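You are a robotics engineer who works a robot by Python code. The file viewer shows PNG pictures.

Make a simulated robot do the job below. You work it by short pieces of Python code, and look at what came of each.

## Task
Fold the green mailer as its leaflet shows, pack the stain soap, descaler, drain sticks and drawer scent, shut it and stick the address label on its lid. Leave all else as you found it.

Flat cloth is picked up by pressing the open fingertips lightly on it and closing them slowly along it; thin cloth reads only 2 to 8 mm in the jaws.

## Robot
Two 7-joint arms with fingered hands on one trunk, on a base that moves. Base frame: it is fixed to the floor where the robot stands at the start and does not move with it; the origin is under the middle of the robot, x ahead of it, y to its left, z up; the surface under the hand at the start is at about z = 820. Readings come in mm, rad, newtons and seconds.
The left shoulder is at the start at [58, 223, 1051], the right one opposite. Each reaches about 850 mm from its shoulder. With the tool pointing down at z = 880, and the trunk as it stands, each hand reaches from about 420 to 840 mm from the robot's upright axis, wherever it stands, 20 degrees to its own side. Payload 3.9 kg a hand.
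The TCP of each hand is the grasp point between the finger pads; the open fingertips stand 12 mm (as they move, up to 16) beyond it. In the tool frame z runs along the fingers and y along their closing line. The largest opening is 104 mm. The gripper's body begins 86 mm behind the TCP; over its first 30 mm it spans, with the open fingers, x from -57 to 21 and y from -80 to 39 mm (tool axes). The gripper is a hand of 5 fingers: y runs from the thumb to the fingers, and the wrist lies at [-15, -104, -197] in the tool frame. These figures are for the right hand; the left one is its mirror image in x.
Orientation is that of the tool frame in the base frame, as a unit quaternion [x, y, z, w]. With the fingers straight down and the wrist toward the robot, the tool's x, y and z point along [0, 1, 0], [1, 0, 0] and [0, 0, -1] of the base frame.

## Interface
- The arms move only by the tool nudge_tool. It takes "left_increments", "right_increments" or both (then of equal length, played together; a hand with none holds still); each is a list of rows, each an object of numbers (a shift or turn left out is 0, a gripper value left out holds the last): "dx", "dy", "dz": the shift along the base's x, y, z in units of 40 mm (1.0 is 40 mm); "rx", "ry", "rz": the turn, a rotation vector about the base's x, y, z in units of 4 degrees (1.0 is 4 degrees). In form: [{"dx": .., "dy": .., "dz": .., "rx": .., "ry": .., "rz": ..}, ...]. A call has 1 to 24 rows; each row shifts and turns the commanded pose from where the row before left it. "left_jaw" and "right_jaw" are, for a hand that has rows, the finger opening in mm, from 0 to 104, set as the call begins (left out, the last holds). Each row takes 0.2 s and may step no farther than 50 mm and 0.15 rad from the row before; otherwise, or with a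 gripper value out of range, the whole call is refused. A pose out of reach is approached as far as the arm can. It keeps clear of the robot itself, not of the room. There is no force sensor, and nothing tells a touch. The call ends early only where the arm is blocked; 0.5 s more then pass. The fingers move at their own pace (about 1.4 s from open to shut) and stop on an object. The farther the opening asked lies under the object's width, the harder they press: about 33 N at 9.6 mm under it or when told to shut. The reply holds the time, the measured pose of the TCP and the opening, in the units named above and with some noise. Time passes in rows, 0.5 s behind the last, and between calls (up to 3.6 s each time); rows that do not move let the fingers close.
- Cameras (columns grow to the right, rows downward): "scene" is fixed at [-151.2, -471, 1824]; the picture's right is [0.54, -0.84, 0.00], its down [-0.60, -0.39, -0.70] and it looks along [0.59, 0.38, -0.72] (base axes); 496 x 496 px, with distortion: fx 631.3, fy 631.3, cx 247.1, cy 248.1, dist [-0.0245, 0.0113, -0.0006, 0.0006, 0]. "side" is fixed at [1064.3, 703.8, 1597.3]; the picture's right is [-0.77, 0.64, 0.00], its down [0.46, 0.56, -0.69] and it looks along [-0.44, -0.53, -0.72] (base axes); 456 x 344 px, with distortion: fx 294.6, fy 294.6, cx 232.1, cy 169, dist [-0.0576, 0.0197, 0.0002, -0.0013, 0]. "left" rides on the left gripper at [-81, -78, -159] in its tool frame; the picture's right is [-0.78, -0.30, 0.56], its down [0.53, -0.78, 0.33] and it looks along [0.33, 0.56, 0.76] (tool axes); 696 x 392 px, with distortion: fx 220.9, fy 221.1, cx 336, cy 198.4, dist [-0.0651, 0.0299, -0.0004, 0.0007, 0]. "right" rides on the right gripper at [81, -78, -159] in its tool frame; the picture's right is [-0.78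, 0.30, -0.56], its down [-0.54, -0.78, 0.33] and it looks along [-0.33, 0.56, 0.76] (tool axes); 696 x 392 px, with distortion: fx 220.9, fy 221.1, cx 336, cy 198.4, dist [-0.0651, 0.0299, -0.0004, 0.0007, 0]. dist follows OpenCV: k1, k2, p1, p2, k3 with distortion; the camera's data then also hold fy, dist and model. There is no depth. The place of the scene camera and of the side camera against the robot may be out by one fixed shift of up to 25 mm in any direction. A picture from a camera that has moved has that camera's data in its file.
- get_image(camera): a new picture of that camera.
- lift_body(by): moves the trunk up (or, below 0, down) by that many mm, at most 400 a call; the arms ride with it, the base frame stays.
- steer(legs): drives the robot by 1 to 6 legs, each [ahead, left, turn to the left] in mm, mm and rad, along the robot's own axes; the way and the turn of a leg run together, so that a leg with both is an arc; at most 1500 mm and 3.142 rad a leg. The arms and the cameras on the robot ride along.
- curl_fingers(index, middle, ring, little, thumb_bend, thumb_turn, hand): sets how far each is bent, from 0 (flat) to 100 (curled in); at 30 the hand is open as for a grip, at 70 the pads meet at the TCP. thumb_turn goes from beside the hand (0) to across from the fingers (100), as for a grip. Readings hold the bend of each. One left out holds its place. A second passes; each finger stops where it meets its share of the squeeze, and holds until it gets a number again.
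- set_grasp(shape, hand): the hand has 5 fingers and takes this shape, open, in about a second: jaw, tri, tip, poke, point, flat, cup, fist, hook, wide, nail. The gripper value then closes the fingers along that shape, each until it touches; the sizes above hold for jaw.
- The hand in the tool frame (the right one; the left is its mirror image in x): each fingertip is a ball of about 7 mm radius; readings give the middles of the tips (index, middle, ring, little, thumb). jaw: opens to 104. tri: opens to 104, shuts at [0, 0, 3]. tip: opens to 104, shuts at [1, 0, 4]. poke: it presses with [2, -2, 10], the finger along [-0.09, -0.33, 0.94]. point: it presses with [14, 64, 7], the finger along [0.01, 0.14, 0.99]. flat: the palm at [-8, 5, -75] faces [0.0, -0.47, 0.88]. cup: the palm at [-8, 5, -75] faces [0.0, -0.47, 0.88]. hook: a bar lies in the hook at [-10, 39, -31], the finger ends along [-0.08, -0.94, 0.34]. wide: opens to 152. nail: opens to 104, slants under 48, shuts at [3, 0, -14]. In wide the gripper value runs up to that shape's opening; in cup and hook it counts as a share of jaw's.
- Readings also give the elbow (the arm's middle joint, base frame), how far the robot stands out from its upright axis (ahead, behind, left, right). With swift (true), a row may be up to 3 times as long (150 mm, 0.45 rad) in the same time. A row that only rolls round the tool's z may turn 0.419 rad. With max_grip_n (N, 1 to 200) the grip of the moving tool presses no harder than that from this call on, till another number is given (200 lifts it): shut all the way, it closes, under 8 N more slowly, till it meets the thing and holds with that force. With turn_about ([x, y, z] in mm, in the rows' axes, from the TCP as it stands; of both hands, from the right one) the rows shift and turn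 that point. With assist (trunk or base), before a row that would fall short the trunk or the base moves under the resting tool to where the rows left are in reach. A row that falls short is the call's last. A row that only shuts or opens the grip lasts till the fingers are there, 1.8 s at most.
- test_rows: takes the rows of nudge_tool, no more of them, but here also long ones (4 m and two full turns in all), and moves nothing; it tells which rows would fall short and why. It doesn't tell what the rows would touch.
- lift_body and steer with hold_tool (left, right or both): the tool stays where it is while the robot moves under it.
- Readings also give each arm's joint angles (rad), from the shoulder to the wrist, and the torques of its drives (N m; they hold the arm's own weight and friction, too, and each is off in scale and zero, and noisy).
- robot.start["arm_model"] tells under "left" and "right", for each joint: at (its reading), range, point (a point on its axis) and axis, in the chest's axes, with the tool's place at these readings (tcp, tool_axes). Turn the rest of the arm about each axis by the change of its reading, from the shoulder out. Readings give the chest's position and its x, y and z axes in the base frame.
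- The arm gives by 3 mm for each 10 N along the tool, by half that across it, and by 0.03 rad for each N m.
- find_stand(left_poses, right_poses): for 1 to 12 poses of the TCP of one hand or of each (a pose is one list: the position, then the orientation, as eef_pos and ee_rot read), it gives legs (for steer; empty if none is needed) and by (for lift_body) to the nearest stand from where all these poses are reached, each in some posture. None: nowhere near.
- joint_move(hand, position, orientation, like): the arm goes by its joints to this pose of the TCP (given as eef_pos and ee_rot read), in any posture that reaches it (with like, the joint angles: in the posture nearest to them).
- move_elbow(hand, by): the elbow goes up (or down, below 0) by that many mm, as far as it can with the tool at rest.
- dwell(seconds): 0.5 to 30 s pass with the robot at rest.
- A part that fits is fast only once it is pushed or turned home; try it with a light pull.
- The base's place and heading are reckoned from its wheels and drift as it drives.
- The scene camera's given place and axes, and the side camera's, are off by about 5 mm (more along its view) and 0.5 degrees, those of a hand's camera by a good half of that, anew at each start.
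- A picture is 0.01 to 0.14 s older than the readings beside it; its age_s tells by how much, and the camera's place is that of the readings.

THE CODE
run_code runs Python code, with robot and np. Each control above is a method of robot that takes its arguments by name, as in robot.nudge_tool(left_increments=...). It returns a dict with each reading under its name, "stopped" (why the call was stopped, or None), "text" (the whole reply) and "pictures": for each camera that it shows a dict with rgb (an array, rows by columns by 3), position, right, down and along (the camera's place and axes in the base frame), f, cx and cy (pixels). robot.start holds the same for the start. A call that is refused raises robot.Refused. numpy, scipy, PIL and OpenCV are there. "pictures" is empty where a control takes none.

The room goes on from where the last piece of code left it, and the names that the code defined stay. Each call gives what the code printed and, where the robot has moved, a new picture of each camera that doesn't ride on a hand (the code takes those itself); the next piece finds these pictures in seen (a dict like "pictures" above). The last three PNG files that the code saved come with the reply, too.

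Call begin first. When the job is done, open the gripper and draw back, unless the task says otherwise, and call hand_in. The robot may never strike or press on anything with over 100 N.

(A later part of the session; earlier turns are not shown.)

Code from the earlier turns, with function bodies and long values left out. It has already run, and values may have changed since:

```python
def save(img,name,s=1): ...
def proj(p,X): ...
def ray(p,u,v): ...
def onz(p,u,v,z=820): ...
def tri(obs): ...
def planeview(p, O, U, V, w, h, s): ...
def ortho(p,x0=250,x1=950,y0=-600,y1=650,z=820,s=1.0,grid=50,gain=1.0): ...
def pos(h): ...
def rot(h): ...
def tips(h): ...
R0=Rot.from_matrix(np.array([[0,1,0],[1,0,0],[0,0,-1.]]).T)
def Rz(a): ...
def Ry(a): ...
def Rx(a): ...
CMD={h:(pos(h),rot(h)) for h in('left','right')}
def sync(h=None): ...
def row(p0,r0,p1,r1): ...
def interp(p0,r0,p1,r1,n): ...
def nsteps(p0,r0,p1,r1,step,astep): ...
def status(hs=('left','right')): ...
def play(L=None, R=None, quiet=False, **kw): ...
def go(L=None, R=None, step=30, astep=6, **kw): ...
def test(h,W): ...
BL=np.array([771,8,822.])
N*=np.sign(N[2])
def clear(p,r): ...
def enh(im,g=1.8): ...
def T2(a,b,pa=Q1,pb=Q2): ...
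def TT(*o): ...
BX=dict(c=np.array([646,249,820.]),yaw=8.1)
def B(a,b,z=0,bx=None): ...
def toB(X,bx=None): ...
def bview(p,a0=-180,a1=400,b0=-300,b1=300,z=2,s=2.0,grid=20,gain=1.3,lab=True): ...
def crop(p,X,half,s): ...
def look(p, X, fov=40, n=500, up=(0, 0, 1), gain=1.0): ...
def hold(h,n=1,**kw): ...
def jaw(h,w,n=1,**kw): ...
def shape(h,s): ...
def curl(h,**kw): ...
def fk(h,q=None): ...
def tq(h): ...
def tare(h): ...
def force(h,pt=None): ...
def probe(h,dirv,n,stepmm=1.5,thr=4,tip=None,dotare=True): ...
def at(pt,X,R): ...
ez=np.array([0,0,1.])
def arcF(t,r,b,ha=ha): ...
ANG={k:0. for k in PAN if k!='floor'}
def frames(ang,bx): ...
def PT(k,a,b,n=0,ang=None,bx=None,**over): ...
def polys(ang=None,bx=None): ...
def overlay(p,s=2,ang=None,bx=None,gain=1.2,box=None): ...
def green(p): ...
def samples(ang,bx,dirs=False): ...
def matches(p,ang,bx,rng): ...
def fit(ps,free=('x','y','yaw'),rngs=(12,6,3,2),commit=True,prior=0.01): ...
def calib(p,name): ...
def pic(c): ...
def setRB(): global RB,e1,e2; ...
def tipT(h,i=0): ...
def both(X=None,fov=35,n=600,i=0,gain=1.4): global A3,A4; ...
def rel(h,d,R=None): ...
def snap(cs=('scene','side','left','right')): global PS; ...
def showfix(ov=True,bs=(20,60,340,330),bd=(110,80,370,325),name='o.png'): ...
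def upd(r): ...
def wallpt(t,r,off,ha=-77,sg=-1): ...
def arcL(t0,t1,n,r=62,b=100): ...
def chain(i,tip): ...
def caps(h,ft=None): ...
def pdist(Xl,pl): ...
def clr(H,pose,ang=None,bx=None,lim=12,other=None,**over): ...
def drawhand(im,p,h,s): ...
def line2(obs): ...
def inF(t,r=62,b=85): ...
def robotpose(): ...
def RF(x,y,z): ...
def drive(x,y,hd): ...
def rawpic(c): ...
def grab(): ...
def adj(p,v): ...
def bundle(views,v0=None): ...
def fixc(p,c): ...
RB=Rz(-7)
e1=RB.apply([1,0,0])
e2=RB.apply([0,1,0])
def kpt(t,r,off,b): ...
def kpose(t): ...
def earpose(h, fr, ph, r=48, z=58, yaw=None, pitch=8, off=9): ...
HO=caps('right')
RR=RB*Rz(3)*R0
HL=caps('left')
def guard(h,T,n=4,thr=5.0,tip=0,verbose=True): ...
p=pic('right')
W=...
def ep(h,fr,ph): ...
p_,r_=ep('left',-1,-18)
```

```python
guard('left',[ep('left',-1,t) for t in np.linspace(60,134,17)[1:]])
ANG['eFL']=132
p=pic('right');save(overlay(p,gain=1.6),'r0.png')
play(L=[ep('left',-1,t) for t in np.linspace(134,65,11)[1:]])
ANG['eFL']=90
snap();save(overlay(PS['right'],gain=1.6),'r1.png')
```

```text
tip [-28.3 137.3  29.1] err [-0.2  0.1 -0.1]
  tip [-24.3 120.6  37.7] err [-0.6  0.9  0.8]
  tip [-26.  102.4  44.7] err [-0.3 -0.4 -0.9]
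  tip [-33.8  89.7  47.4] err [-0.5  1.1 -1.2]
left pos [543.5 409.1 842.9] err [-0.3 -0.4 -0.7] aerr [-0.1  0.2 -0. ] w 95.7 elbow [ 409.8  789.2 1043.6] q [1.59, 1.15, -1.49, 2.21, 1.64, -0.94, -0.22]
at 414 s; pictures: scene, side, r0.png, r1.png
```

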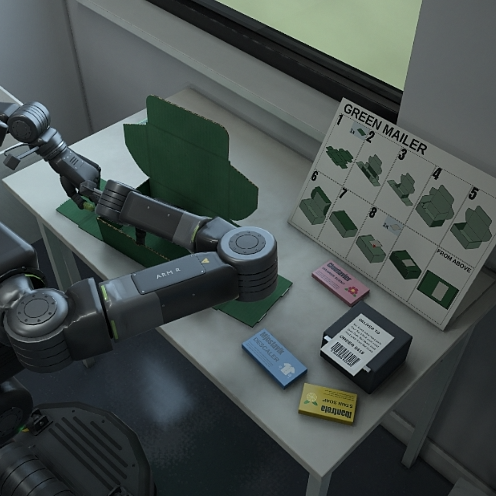

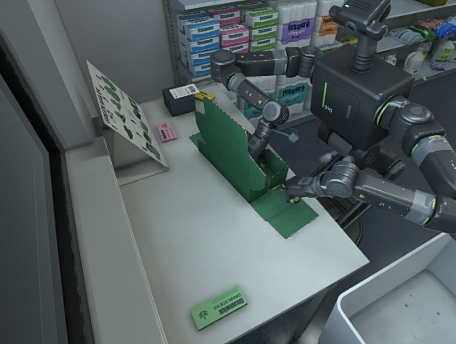

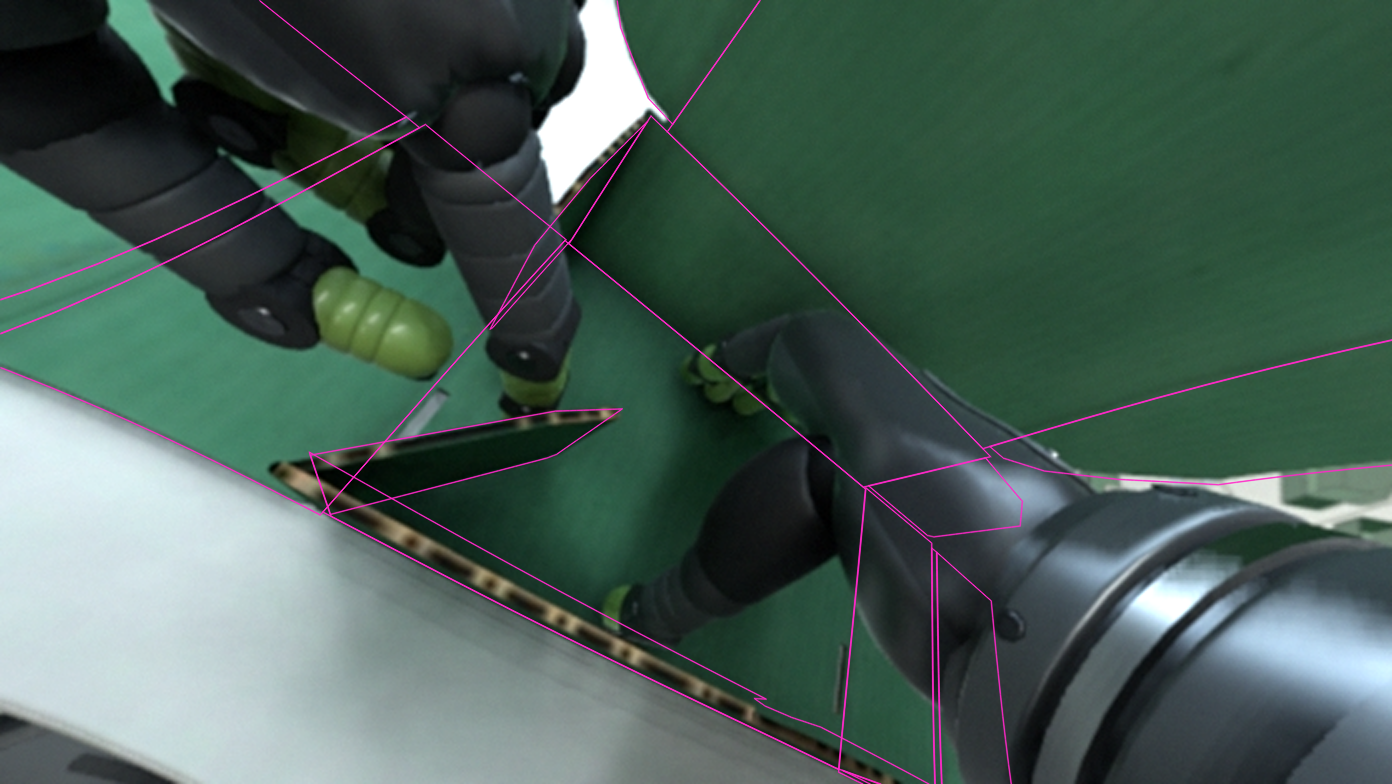

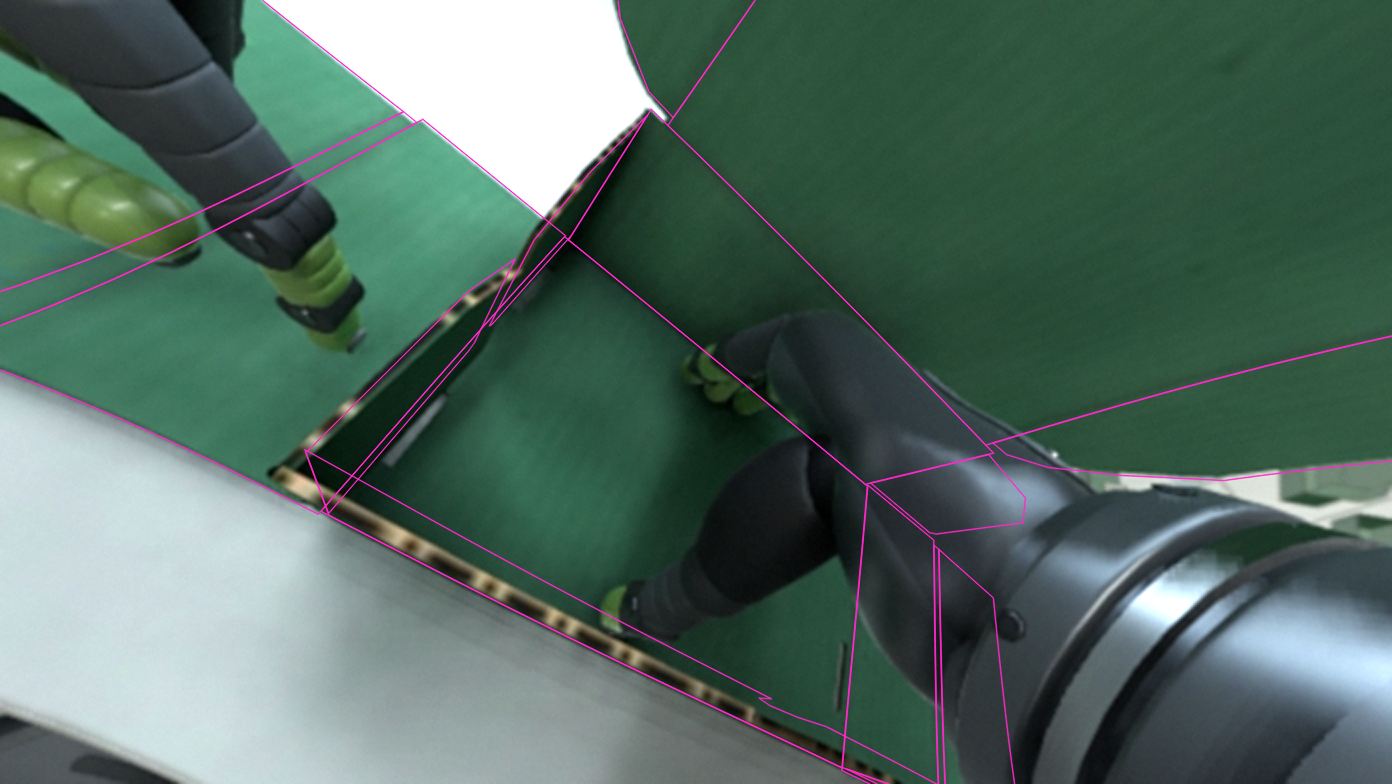

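```python
ANG.update(F=85,eFL=92)
go(L=[rel('left',e2*30+ez*10),(B(-20,330,200),RB*Rz(-60)*Ry(-10)*R0)],step=25,quiet=True)
go(R=(B(-3,20,24),RR),step=6,quiet=True);jaw('right',92);HR=caps('right');RR=RB*Rz(-4)*R0
for b in(85,95,100,105): print(b,clr(HR,(B(-4,b,24),RR),lim=10))
print(test('right',[(B(-4,90,24),RR),(B(-4,185,24),RR)])['text'].split('\n')[0])
```

```text
85 {'floor': (10, 'mi2'), 'F': (10, 'th1'), 'K': (9, 'mi0'), 'eFL': (6, 'th0')}
95 {'floor': (10, 'mi2'), 'F': (10, 'th1'), 'K': (9, 'mi0'), 'eFL': (-4, 'th0'), 'eKL': (5, 'ix0')}
100 {'floor': (10, 'mi2'), 'F': (10, 'th1'), 'K': (9, 'mi0'), 'eFL': (-9, 'th0'), 'eKL': (1, 'ix0')}
105 {'floor': (10, 'mi2'), 'F': (10, 'th1'), 'K': (9, 'mi0'), 'eFL': (-14, 'th0'), 'eKL': (-4, 'ix0')}
every row is in reach
at 422 s; pictures: scene, side
```

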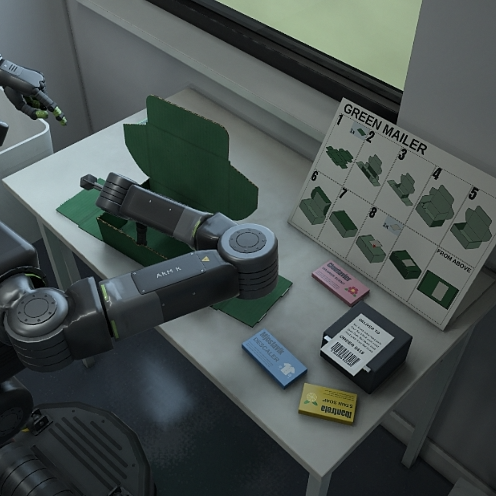

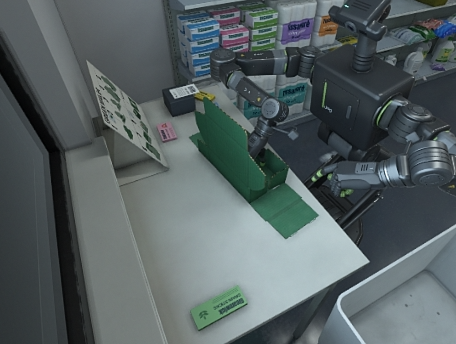

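```python
RR=RB*Rz(2)*R0
go(R=(B(-2,92,24),RR),step=12,quiet=True);go(R=(B(8,180,24),RR),step=6)
go(R=rel('right',-e2*25),step=8,quiet=True)
BX['c']=B(5,84,0)
snap();fit(list(PS.values()),('x','y','yaw'),rngs=(20,12,8,4));fit(list(PS.values()),('x','y','yaw','F','K','lid'),rngs=(8,4,3,2),prior=0.05);setRB();showfix(bs=(20,60,340,330),bd=(110,50,370,295));save(overlay(PS['left'],gain=1.3),'l.png')
```

```text
right pos [584.9 373.9 842.4] err [-1.3 -0.2 -1.6] aerr [0.1 0.2 0.3] w 93.1 elbow [ 483.6   56.9 1055.6] q [1.75, -0.01, -1.61, 1.78, 0.94, -1.6, 1.69]
fit n [205, 256, 221, 93] med 0.45 c [579.6 267.5 820. ] yaw -4.94 {} {'pitch': 0, 'roll': 0}
fit n [198, 247, 203, 121] med 0.37 c [579.6 267.4 820. ] yaw -4.97 {'F': (np.float64(86.6), 104), 'K': (np.float64(86.5), 48), 'lid': (np.float64(2.0), 5)} {'pitch': 0, 'roll': 0}
at 429 s; pictures: scene, side, o.png, l.png
```

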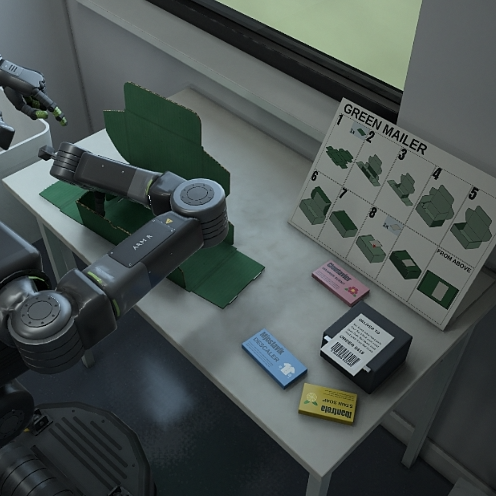

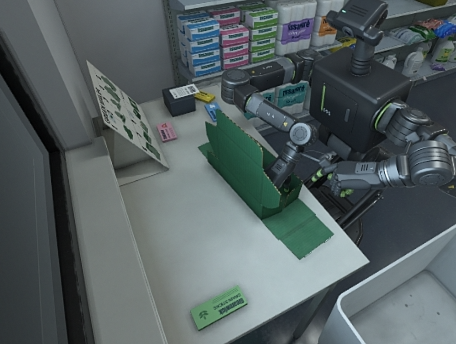

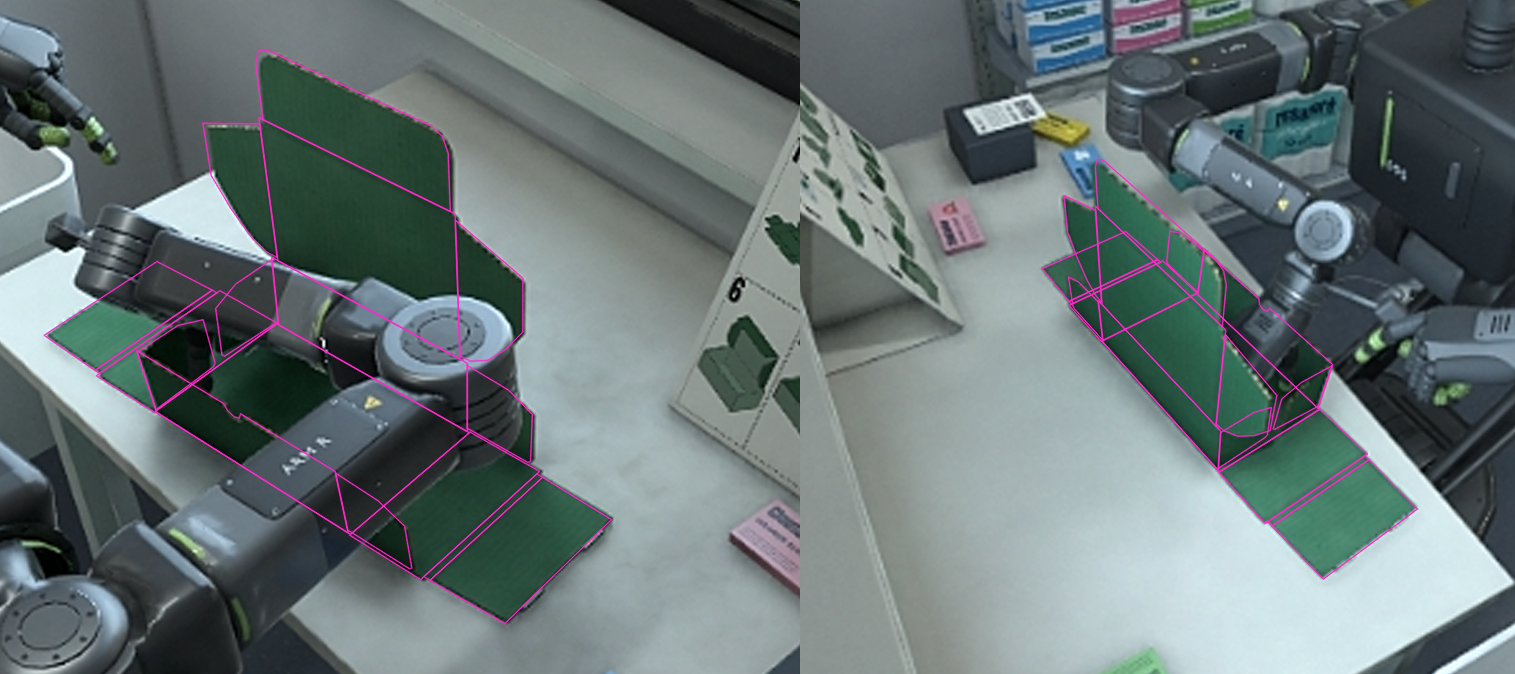

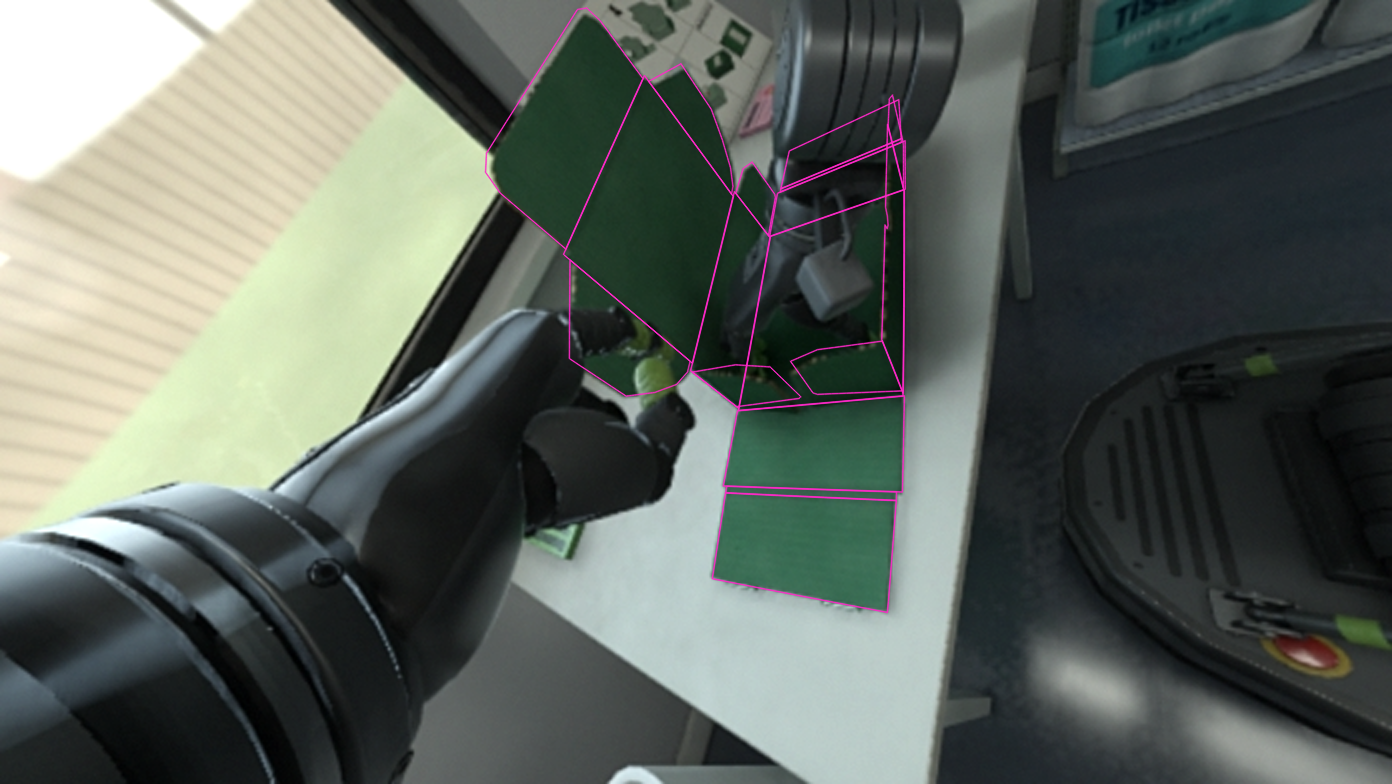

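```python
go(R=rel('right',-e1*8-e2*20+ez*10),step=10,quiet=True);jaw('right',70)
go(R=[rel('right',-e1*5+ez*85),(B(-30,-120,130),RB*Rz(40)*R0),(B(20,-270,120),RB*Rz(75)*R0)],step=25)
shape('right','point');shape('left','jaw');jaw('left',104);HLO=caps('left');jaw('left',80);HL=caps('left');hold('right',1);HR=caps('right')
RL=RB*Rz(-3)*R0
print(clr(HL,(B(-10,-20,105),RL),lim=15),clr(HL,(B(-5,-20,50),RL),lim=15),clr(HL,(B(-1,-20,13),RL),lim=15),clr(HLO,(B(-1,-20,13),RL),lim=15))
print(test('left',[(B(-20,100,130),RB*Rz(-20)*R0),(B(-10,-20,105),RL),(B(-1,-20,13),RL)])['text'].split('\n')[0])
```

```text
right pos [577.4  -1.7 938.3] err [ 1.2  1.6 -1.7] aerr [0.5 0.  0.3] w 69.7 elbow [ 289.4 -222.2 1044.2] q [1.65, 1.07, -1.18, 1.69, 2.0, -1.4, -0.72]
{} {'F': (11, 'th1'), 'K': (15, 'mi0'), 'lid': (14, 'mi0')} {'floor': (-1, 'ix2'), 'F': (12, 'th1'), 'K': (8, 'mi0'), 'table': (2, 'ix2')} {'floor': (0, 'mi2'), 'F': (7, 'th1'), 'K': (4, 'mi1'), 'table': (3, 'mi2')}
every row is in reach
at 440 s; pictures: scene, side
```

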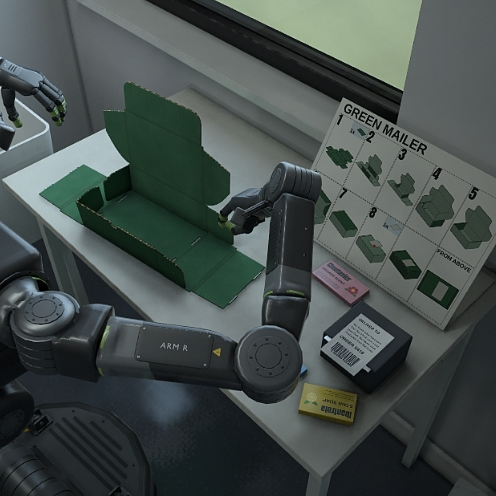

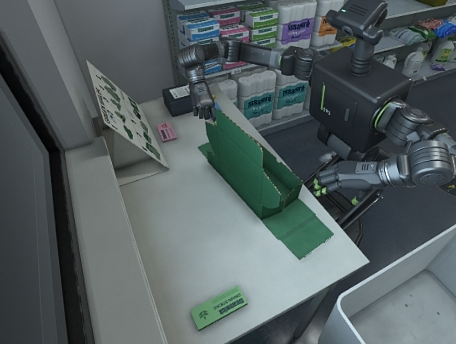

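```python
go(L=[(B(-30,130,140),RB*Rz(-25)*R0),(B(-10,-20,110),RL)],step=25,quiet=True)
go(L=(B(-4,-20,45),RL),step=15,quiet=True);jaw('left',104)
go(L=(B(2,-20,22),RL),step=8,quiet=True);tare('left');go(L=(B(2,-20,4),RL),step=5);print(force('left'))
snap();fit(list(PS.values()),('x','y','yaw','F','K','lid'),rngs=(8,4,3,2),prior=0.05);setRB();HL=caps('left')
for ph in[-16,30,60,90,135]: print(ph,clr(HR,ep('right',1,ph),lim=10,eKR=max(ph,0),other=(HL,CMD['left'])))
p_,r_=ep('right',1,-16)
print(test('right',[(p_-e2*70+e1*10+ez*50,r_),(p_,r_)]+[ep('right',1,t) for t in(30,60,90,135)])['text'].split('\n')[0])
X=p_-e2*45+e1*8+r_.apply(HR[0]);print('leaflet clearance',(((X-BL)@N)-HR[1])[X[:,1]<25].min())
```

```text
left pos [580.1 246.8 832.1] err [ 0.2 -0.5  8.1] aerr [-0.3 -1.4  0.3] w 100.4 elbow [ 547.9  571.1 1044.9] q [1.73, 0.35, -1.64, 2.09, 0.87, -1.63, 1.75]
[-1.2  0.8 17.2]
fit n [266, 230, 39, 116] med 0.4 c [579.6 265.7 820. ] yaw -5.12 {'F': (np.float64(85.9), 102), 'K': (np.float64(86.1), 36), 'lid': (np.float64(1.8), 5)} {'pitch': 0, 'roll': 0}
-16 {'eKR': (7, 'th2')}
30 {'eKR': (-2, 'ix1')}
60 {'eKR': (-1, 'ix1')}
90 {'eKR': (1, 'ix2')}
135 {'eKR': (2, 'ix2'), 'hand': (21, 'cam', 'cam')}
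every row is in reach
leaflet clearance 69.25713047006795
at 449 s; pictures: scene, side
```

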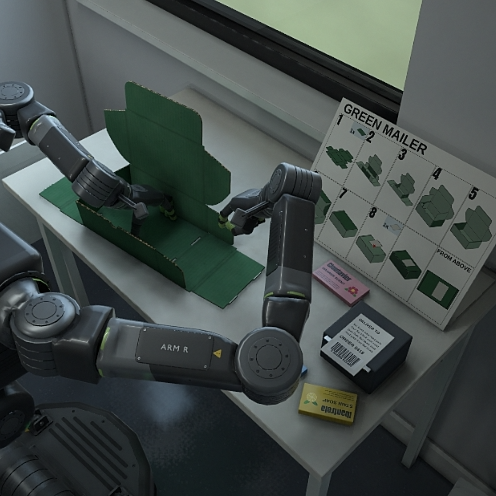

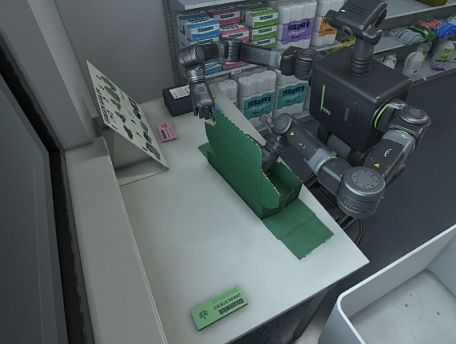

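```python
p_,r_=ep('right',1,-20)
go(R=[(p_-e2*70+e1*6+ez*50,r_),(p_-e2*40+e1*4,r_),(p_,r_)],step=15)
ok=guard('right',[ep('right',1,t) for t in np.linspace(-20,60,17)[1:]])
ANG['eKR']=60;save(overlay(pic('left'),gain=1.6),'l0.png')
if ok: ok=guard('right',[ep('right',1,t) for t in np.linspace(60,134,17)[1:]])
if ok:
    ANG['eKR']=133;save(overlay(pic('left'),gain=1.6),'l1.png')
    play(R=[ep('right',1,t) for t in np.linspace(134,65,11)[1:]]);ANG['eKR']=90
    save(overlay(pic('left'),gain=1.6),'l2.png')
```

```text
right pos [673.7  30.  844.5] err [0.4 0.8 0.7] aerr [0.  0.1 0.2] w 96.0 elbow [ 383.9 -150.4 1005.9] q [1.54, 0.7, -1.25, 1.21, 1.94, -1.42, -1.13]
  tip [  84.8 -169.4   23.5] err [-0.9  0.7 -0.5]
  tip [  67.2 -168.7   21.3] err [-0.1  1.3 -2.2]
  tip [  49.7 -163.5   22.4] err [ 0.1 -0.1 -1.5]
  tip [  35.9 -151.5   26.7] err [ 0.6  0.5 -0.9]
  tip [  28.8 -137.5   29.3] err [-0.5 -0.4 -1.9]
  tip [  26.4 -120.9   34.6] err [ 0.6 -0.2 -0.3]
  tip [  27.2 -104.6   37.5] err [-0.6 -0.5 -0.3]
  tip [ 33.5 -87.8  38.5] err [0.7 1.2 0. ]
right pos [593.9  51.9 846.7] err [-0.5 -0.1 -2. ] aerr [-0.   0.5  0.3] w 95.7 elbow [ 318.8 -202.4 1010.2] q [1.5, 0.96, -1.26, 1.73, 1.87, -1.2, -0.72]
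at 469 s; pictures: scene, side, l0.png, l1.png, l2.png
```

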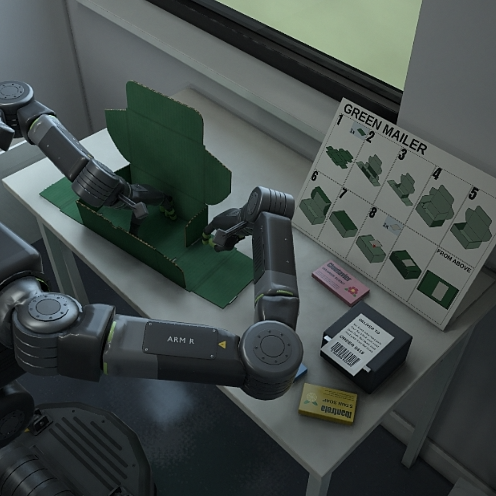

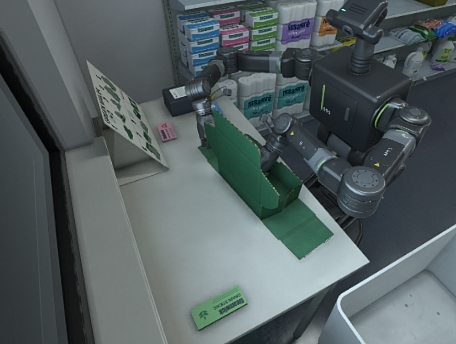

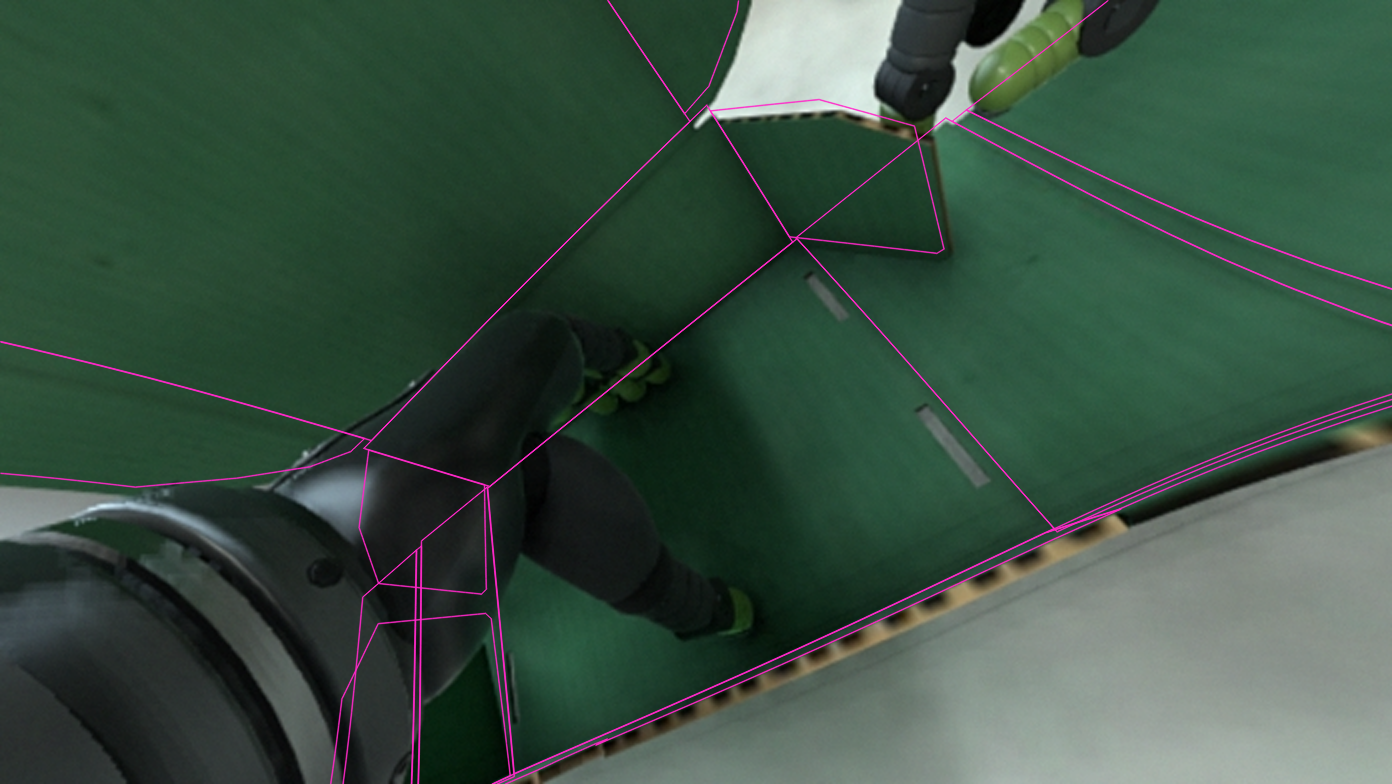

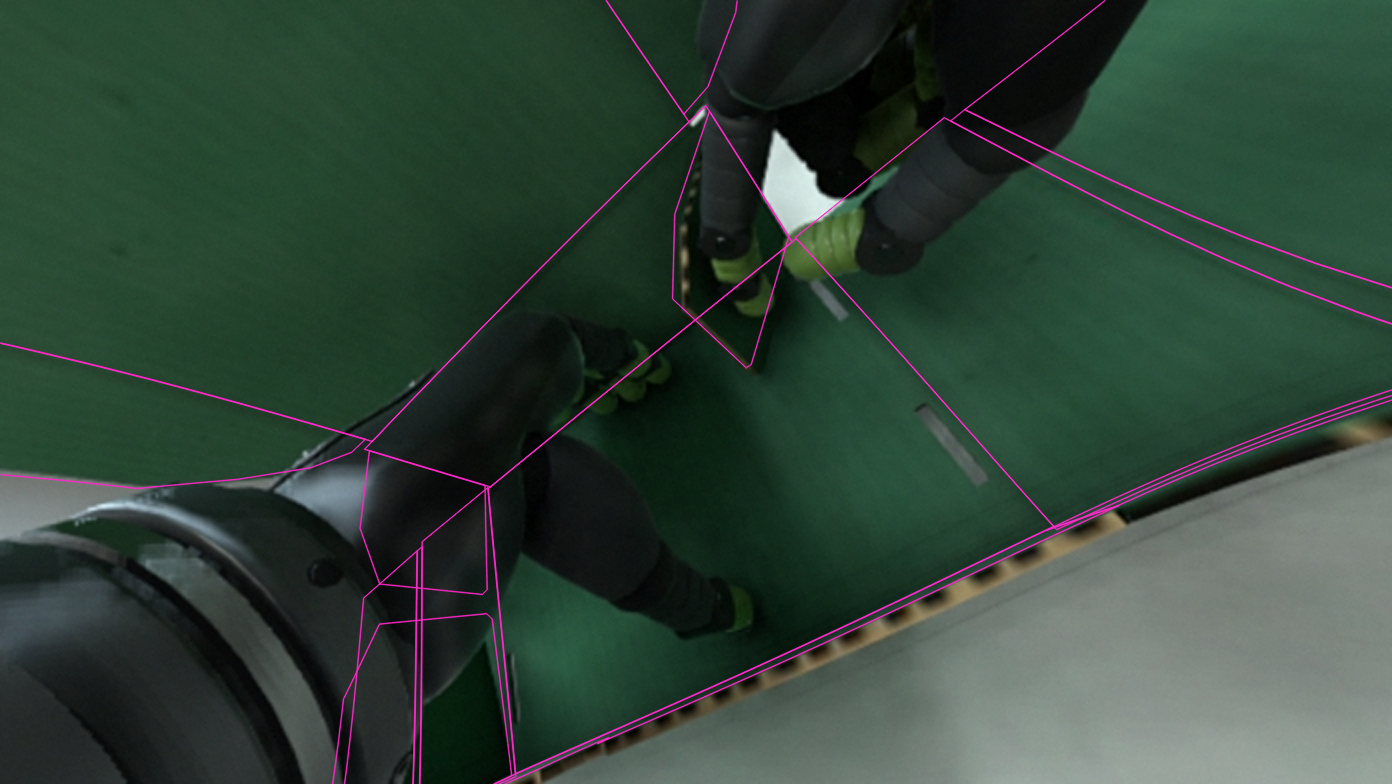

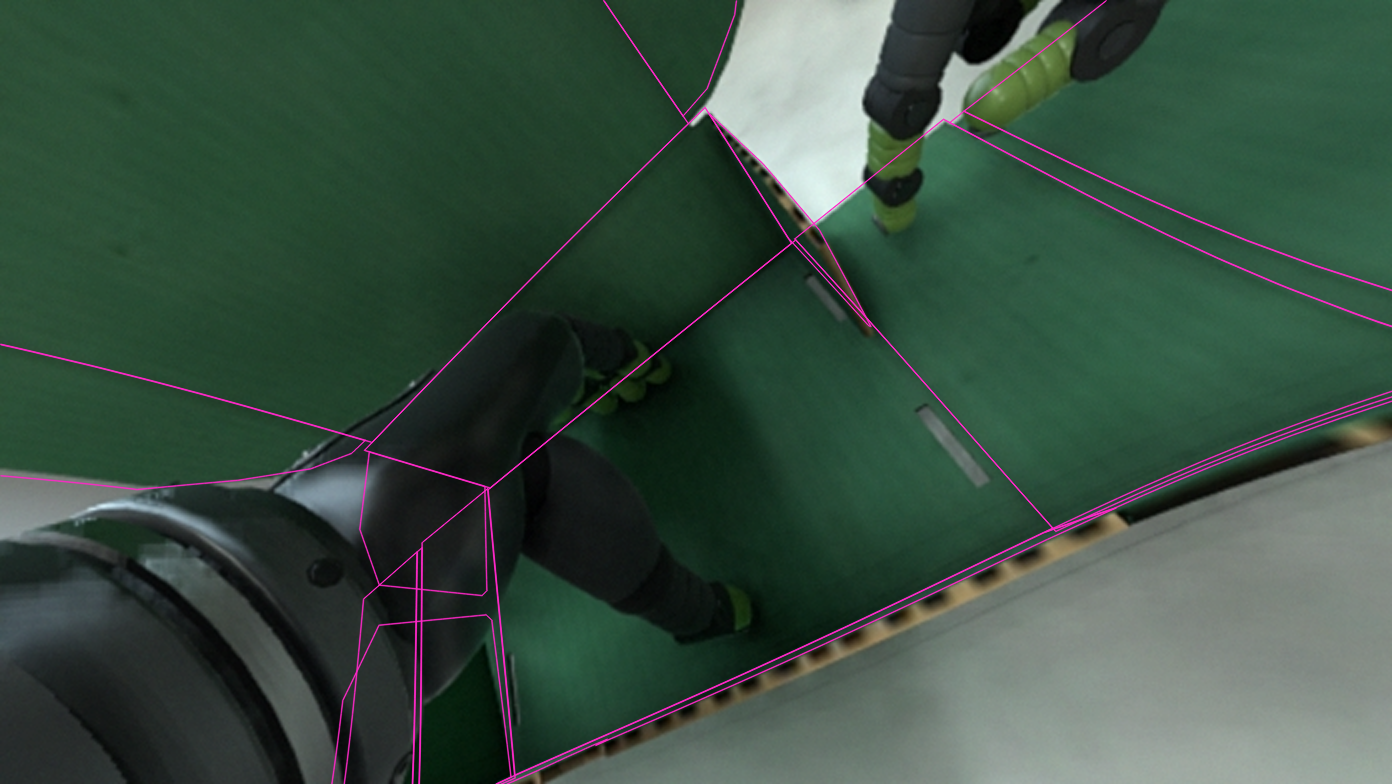

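```python
ANG['eKR']=92
for ph in[-22,15,45,90,135]: print(ph,clr(HR,ep('right',-1,ph),lim=10,eFR=max(ph,0),other=(HL,CMD['left'])))
p_,r_=ep('right',-1,-22)
print(test('right',[(p_-e2*20+ez*90-e1*8,r_),(p_,r_)]+[ep('right',-1,t) for t in(30,60,90,135)])['text'].split('\n')[0])
go(R=[rel('right',-e2*25+ez*10),(CMD['right'][0]-e2*30+ez*85-e1*20,None),(p_-e2*20+ez*90-e1*8,r_),(p_-e2*10+ez*20-e1*8,r_),(p_,r_)],step=20)
ok=np.linalg.norm(pos('right')-CMD['right'][0])<4
if ok: ok=guard('right',[ep('right',-1,t) for t in np.linspace(-22,60,17)[1:]])
ANG['eFR']=60;save(overlay(pic('left'),gain=1.6),'l0.png')
if ok: ok=guard('right',[ep('right',-1,t) for t in np.linspace(60,134,17)[1:]])
if ok:
    ANG['eFR']=133;save(overlay(pic('left'),gain=1.6),'l1.png')
    play(R=[ep('right',-1,t) for t in np.linspace(134,65,11)[1:]]);ANG['eFR']=90
    save(overlay(pic('left'),gain=1.6),'l2.png')
```

```text
-22 {'eFR': (5, 'mi0')}
15 {'eFR': (-5, 'ix0')}
45 {'eFR': (-3, 'ix1')}
90 {'eFR': (0, 'ix2')}
135 {'eFR': (3, 'ix2'), 'hand': (27, 'palm0', 'cam')}
every row is in reach
right pos [457.8  49.4 840.3] err [-0.6 -0.1 -1.4] aerr [-0.1  0.2  0.1] w 95.7 elbow [ 207.7 -243.8 1029.6] q [1.38, 1.31, -1.24, 2.21, 1.87, -1.09, -0.66]
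  tip [ -87.8 -170.    20.6] err [-0.4 -0.2 -1.3]
  tip [ -70.3 -170.    21.5] err [-1.3  0.1 -0.4]
  tip [ -52.1 -162.6   21.9] err [-1.3 -0.1  0.1]
  tip [ -35.5 -152.7   21.3] err [-0.6 -0.6 -0.4]
  tip [ -29.2 -136.8   28.6] err [-1.2  0.4 -1.1]
  tip [ -26.  -119.5   34.9] err [ 0.3  1.  -2.3]
  tip [ -28.  -103.7   43. ] err [-0.1 -0.  -1.2]
  tip [-33.8 -86.9  46.5] err [-0.2  0.  -1.7]
right pos [522.9  57.2 843.9] err [-0.6 -0.1 -0.2] aerr [ 0.1 -0.1  0. ] w 0.1 elbow [ 259.4 -224.6 1013.9] q [1.4, 1.14, -1.22, 2.03, 1.8, -1.11, -0.56]
at 493 s; pictures: scene, side, l0.png, l1.png, l2.png
```

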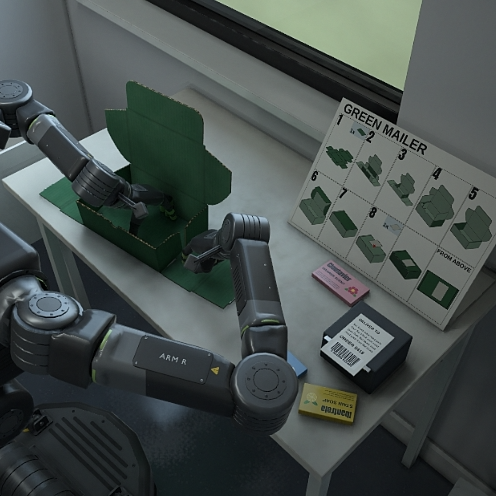

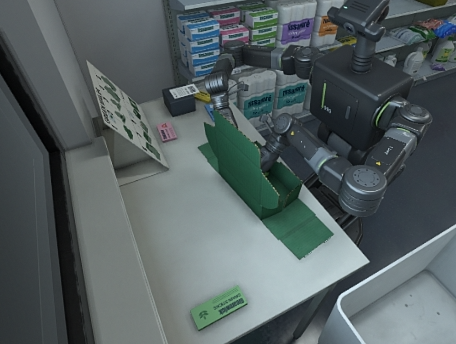

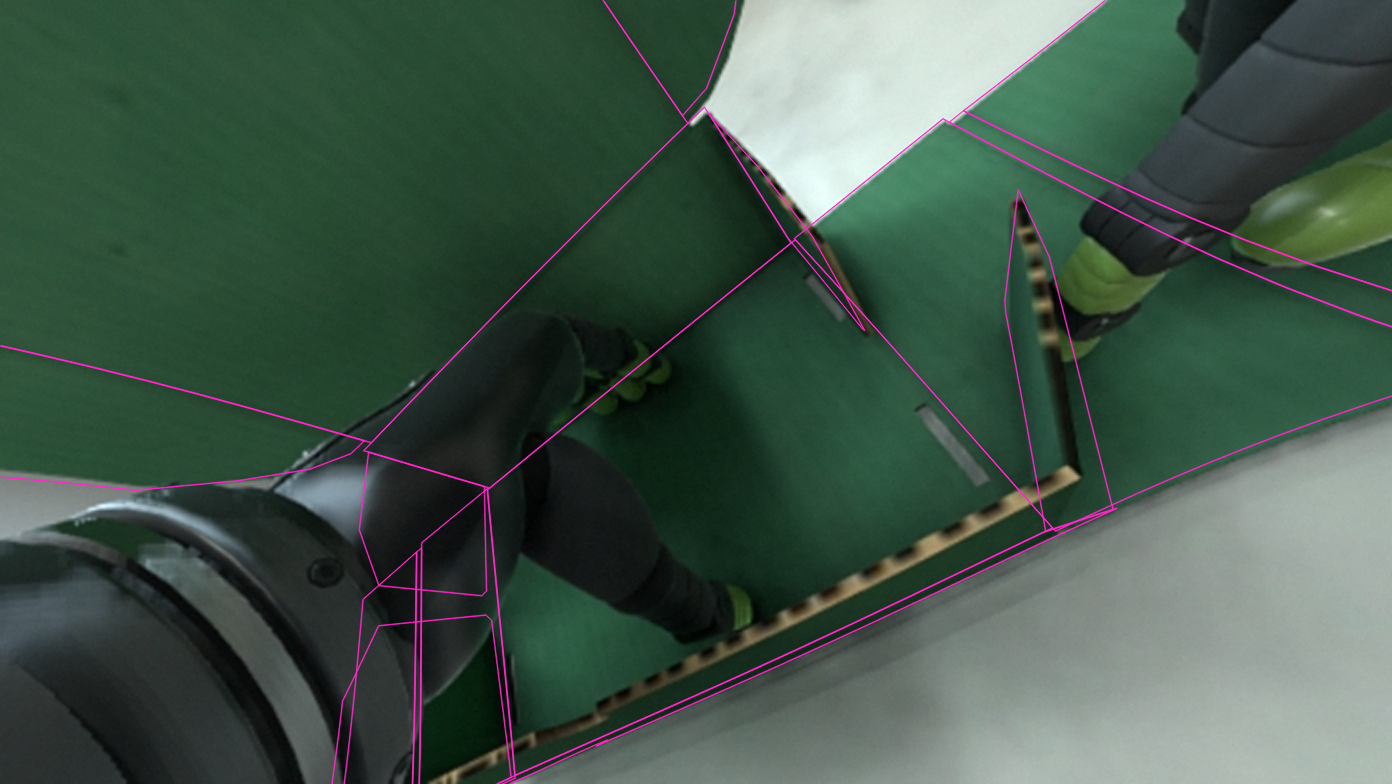

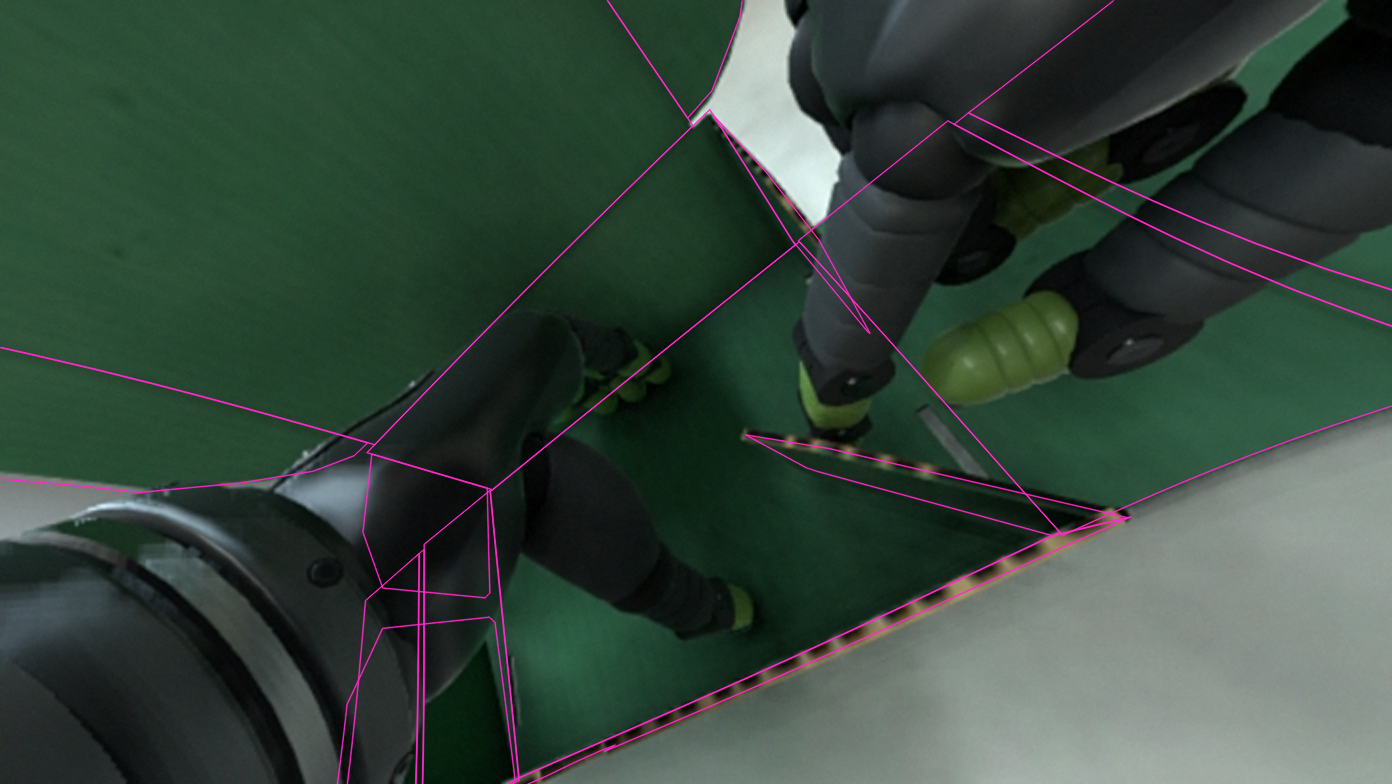

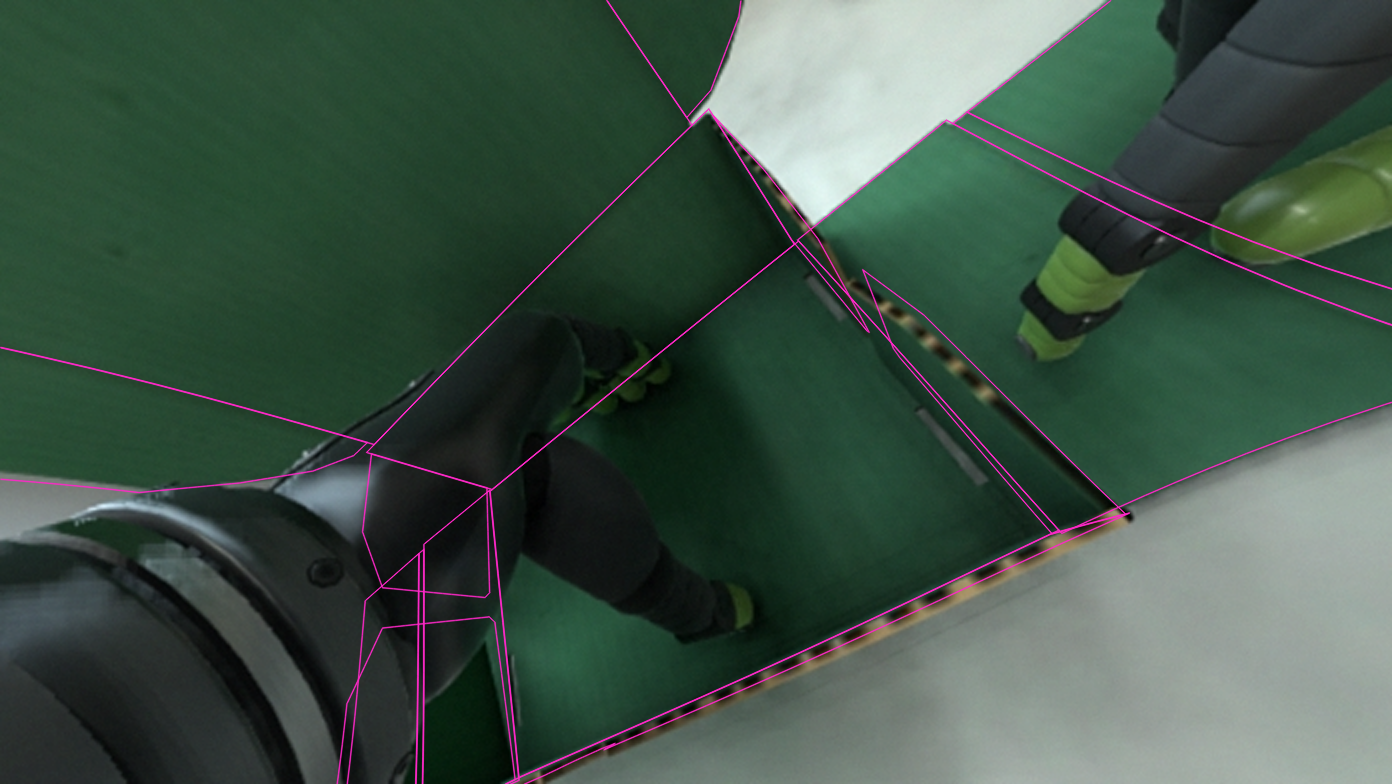

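```python
ANG.update(eFR=94,F=85)
go(R=[rel('right',-e2*40+ez*10),(B(0,-270,90),RB*Rz(88)*R0)],step=25,quiet=True)
shape('right','nail');jaw('right',46);hold('right',1)
snap();fit(list(PS.values()),('x','y','yaw','F','K','lid'),rngs=(8,4,3,2),prior=0.05);setRB()
tR=tipT('right',4);RR=RB*Rz(90)*Ry(-6)*R0;print(tR)
go(R=at(tR,B(0,-300,16),RR),step=15);hold('right',1)
probe('right',-ez,10,1.3,2.2,tip=4)
save(np.hstack([look(pic('left'),tips('right')[4],20,600,gain=1.4),look(pic('right'),tips('right')[4],30,600,gain=1.4)]),'h.png')
```

```text
fit n [270, 210, 42, 161] med 0.46 c [579.7 265.6 820. ] yaw -5.09 {'F': (np.float64(86.3), 111), 'K': (np.float64(84.1), 47), 'lid': (np.float64(3.9), 4)} {'pitch': 0, 'roll': 0}
[  0.9 -31.1 -15.1]
right pos [556.1   0.6 823.9] err [-0.7  1.5 -0.3] aerr [-0.3  0.2  0.2] w 45.6 elbow [ 274.7 -221.3 1001.1] q [1.35, 1.09, -1.2, 1.66, 2.08, -1.29, -1.18]
cmd [   0.9 -267.5    2.9] err [-1.4  0.6 -0.7] tip [  -1.3 -299.5   14.1] F [ 0.1  0.  -0.1]
cmd [   0.9 -267.5    1.6] err [-0.6  0.1  0.2] tip [  -0.5 -299.9   13.7] F [-0.1 -0.3 -0. ]
cmd [   0.9 -267.5    0.3] err [-0.3  0.6  0.2] tip [  -0.2 -299.4   12.4] F [ 0.2 -0.  -0.1]
cmd [   0.9 -267.5   -1. ] err [-0.   0.  -1.2] tip [   0.1 -299.9    9.7] F [-0.4 -0.3  0.1]
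cmd [   0.9 -267.5   -2.3] err [-0.7 -0.3 -1.1] tip [  -0.6 -300.3    8.5] F [0.3 0.1 0.5]
cmd [   0.9 -267.5   -3.6] err [-0.1  0.7  0.7] tip [  -0.  -299.2    9. ] F [0.2 0.5 1.4]
cmd [   0.9 -267.5   -4.9] err [-0.5  0.9  1.9] tip [  -0.5 -299.1    9. ] F [-0.2 -0.5  6.1]
at 511 s; pictures: scene, side, h.png
```

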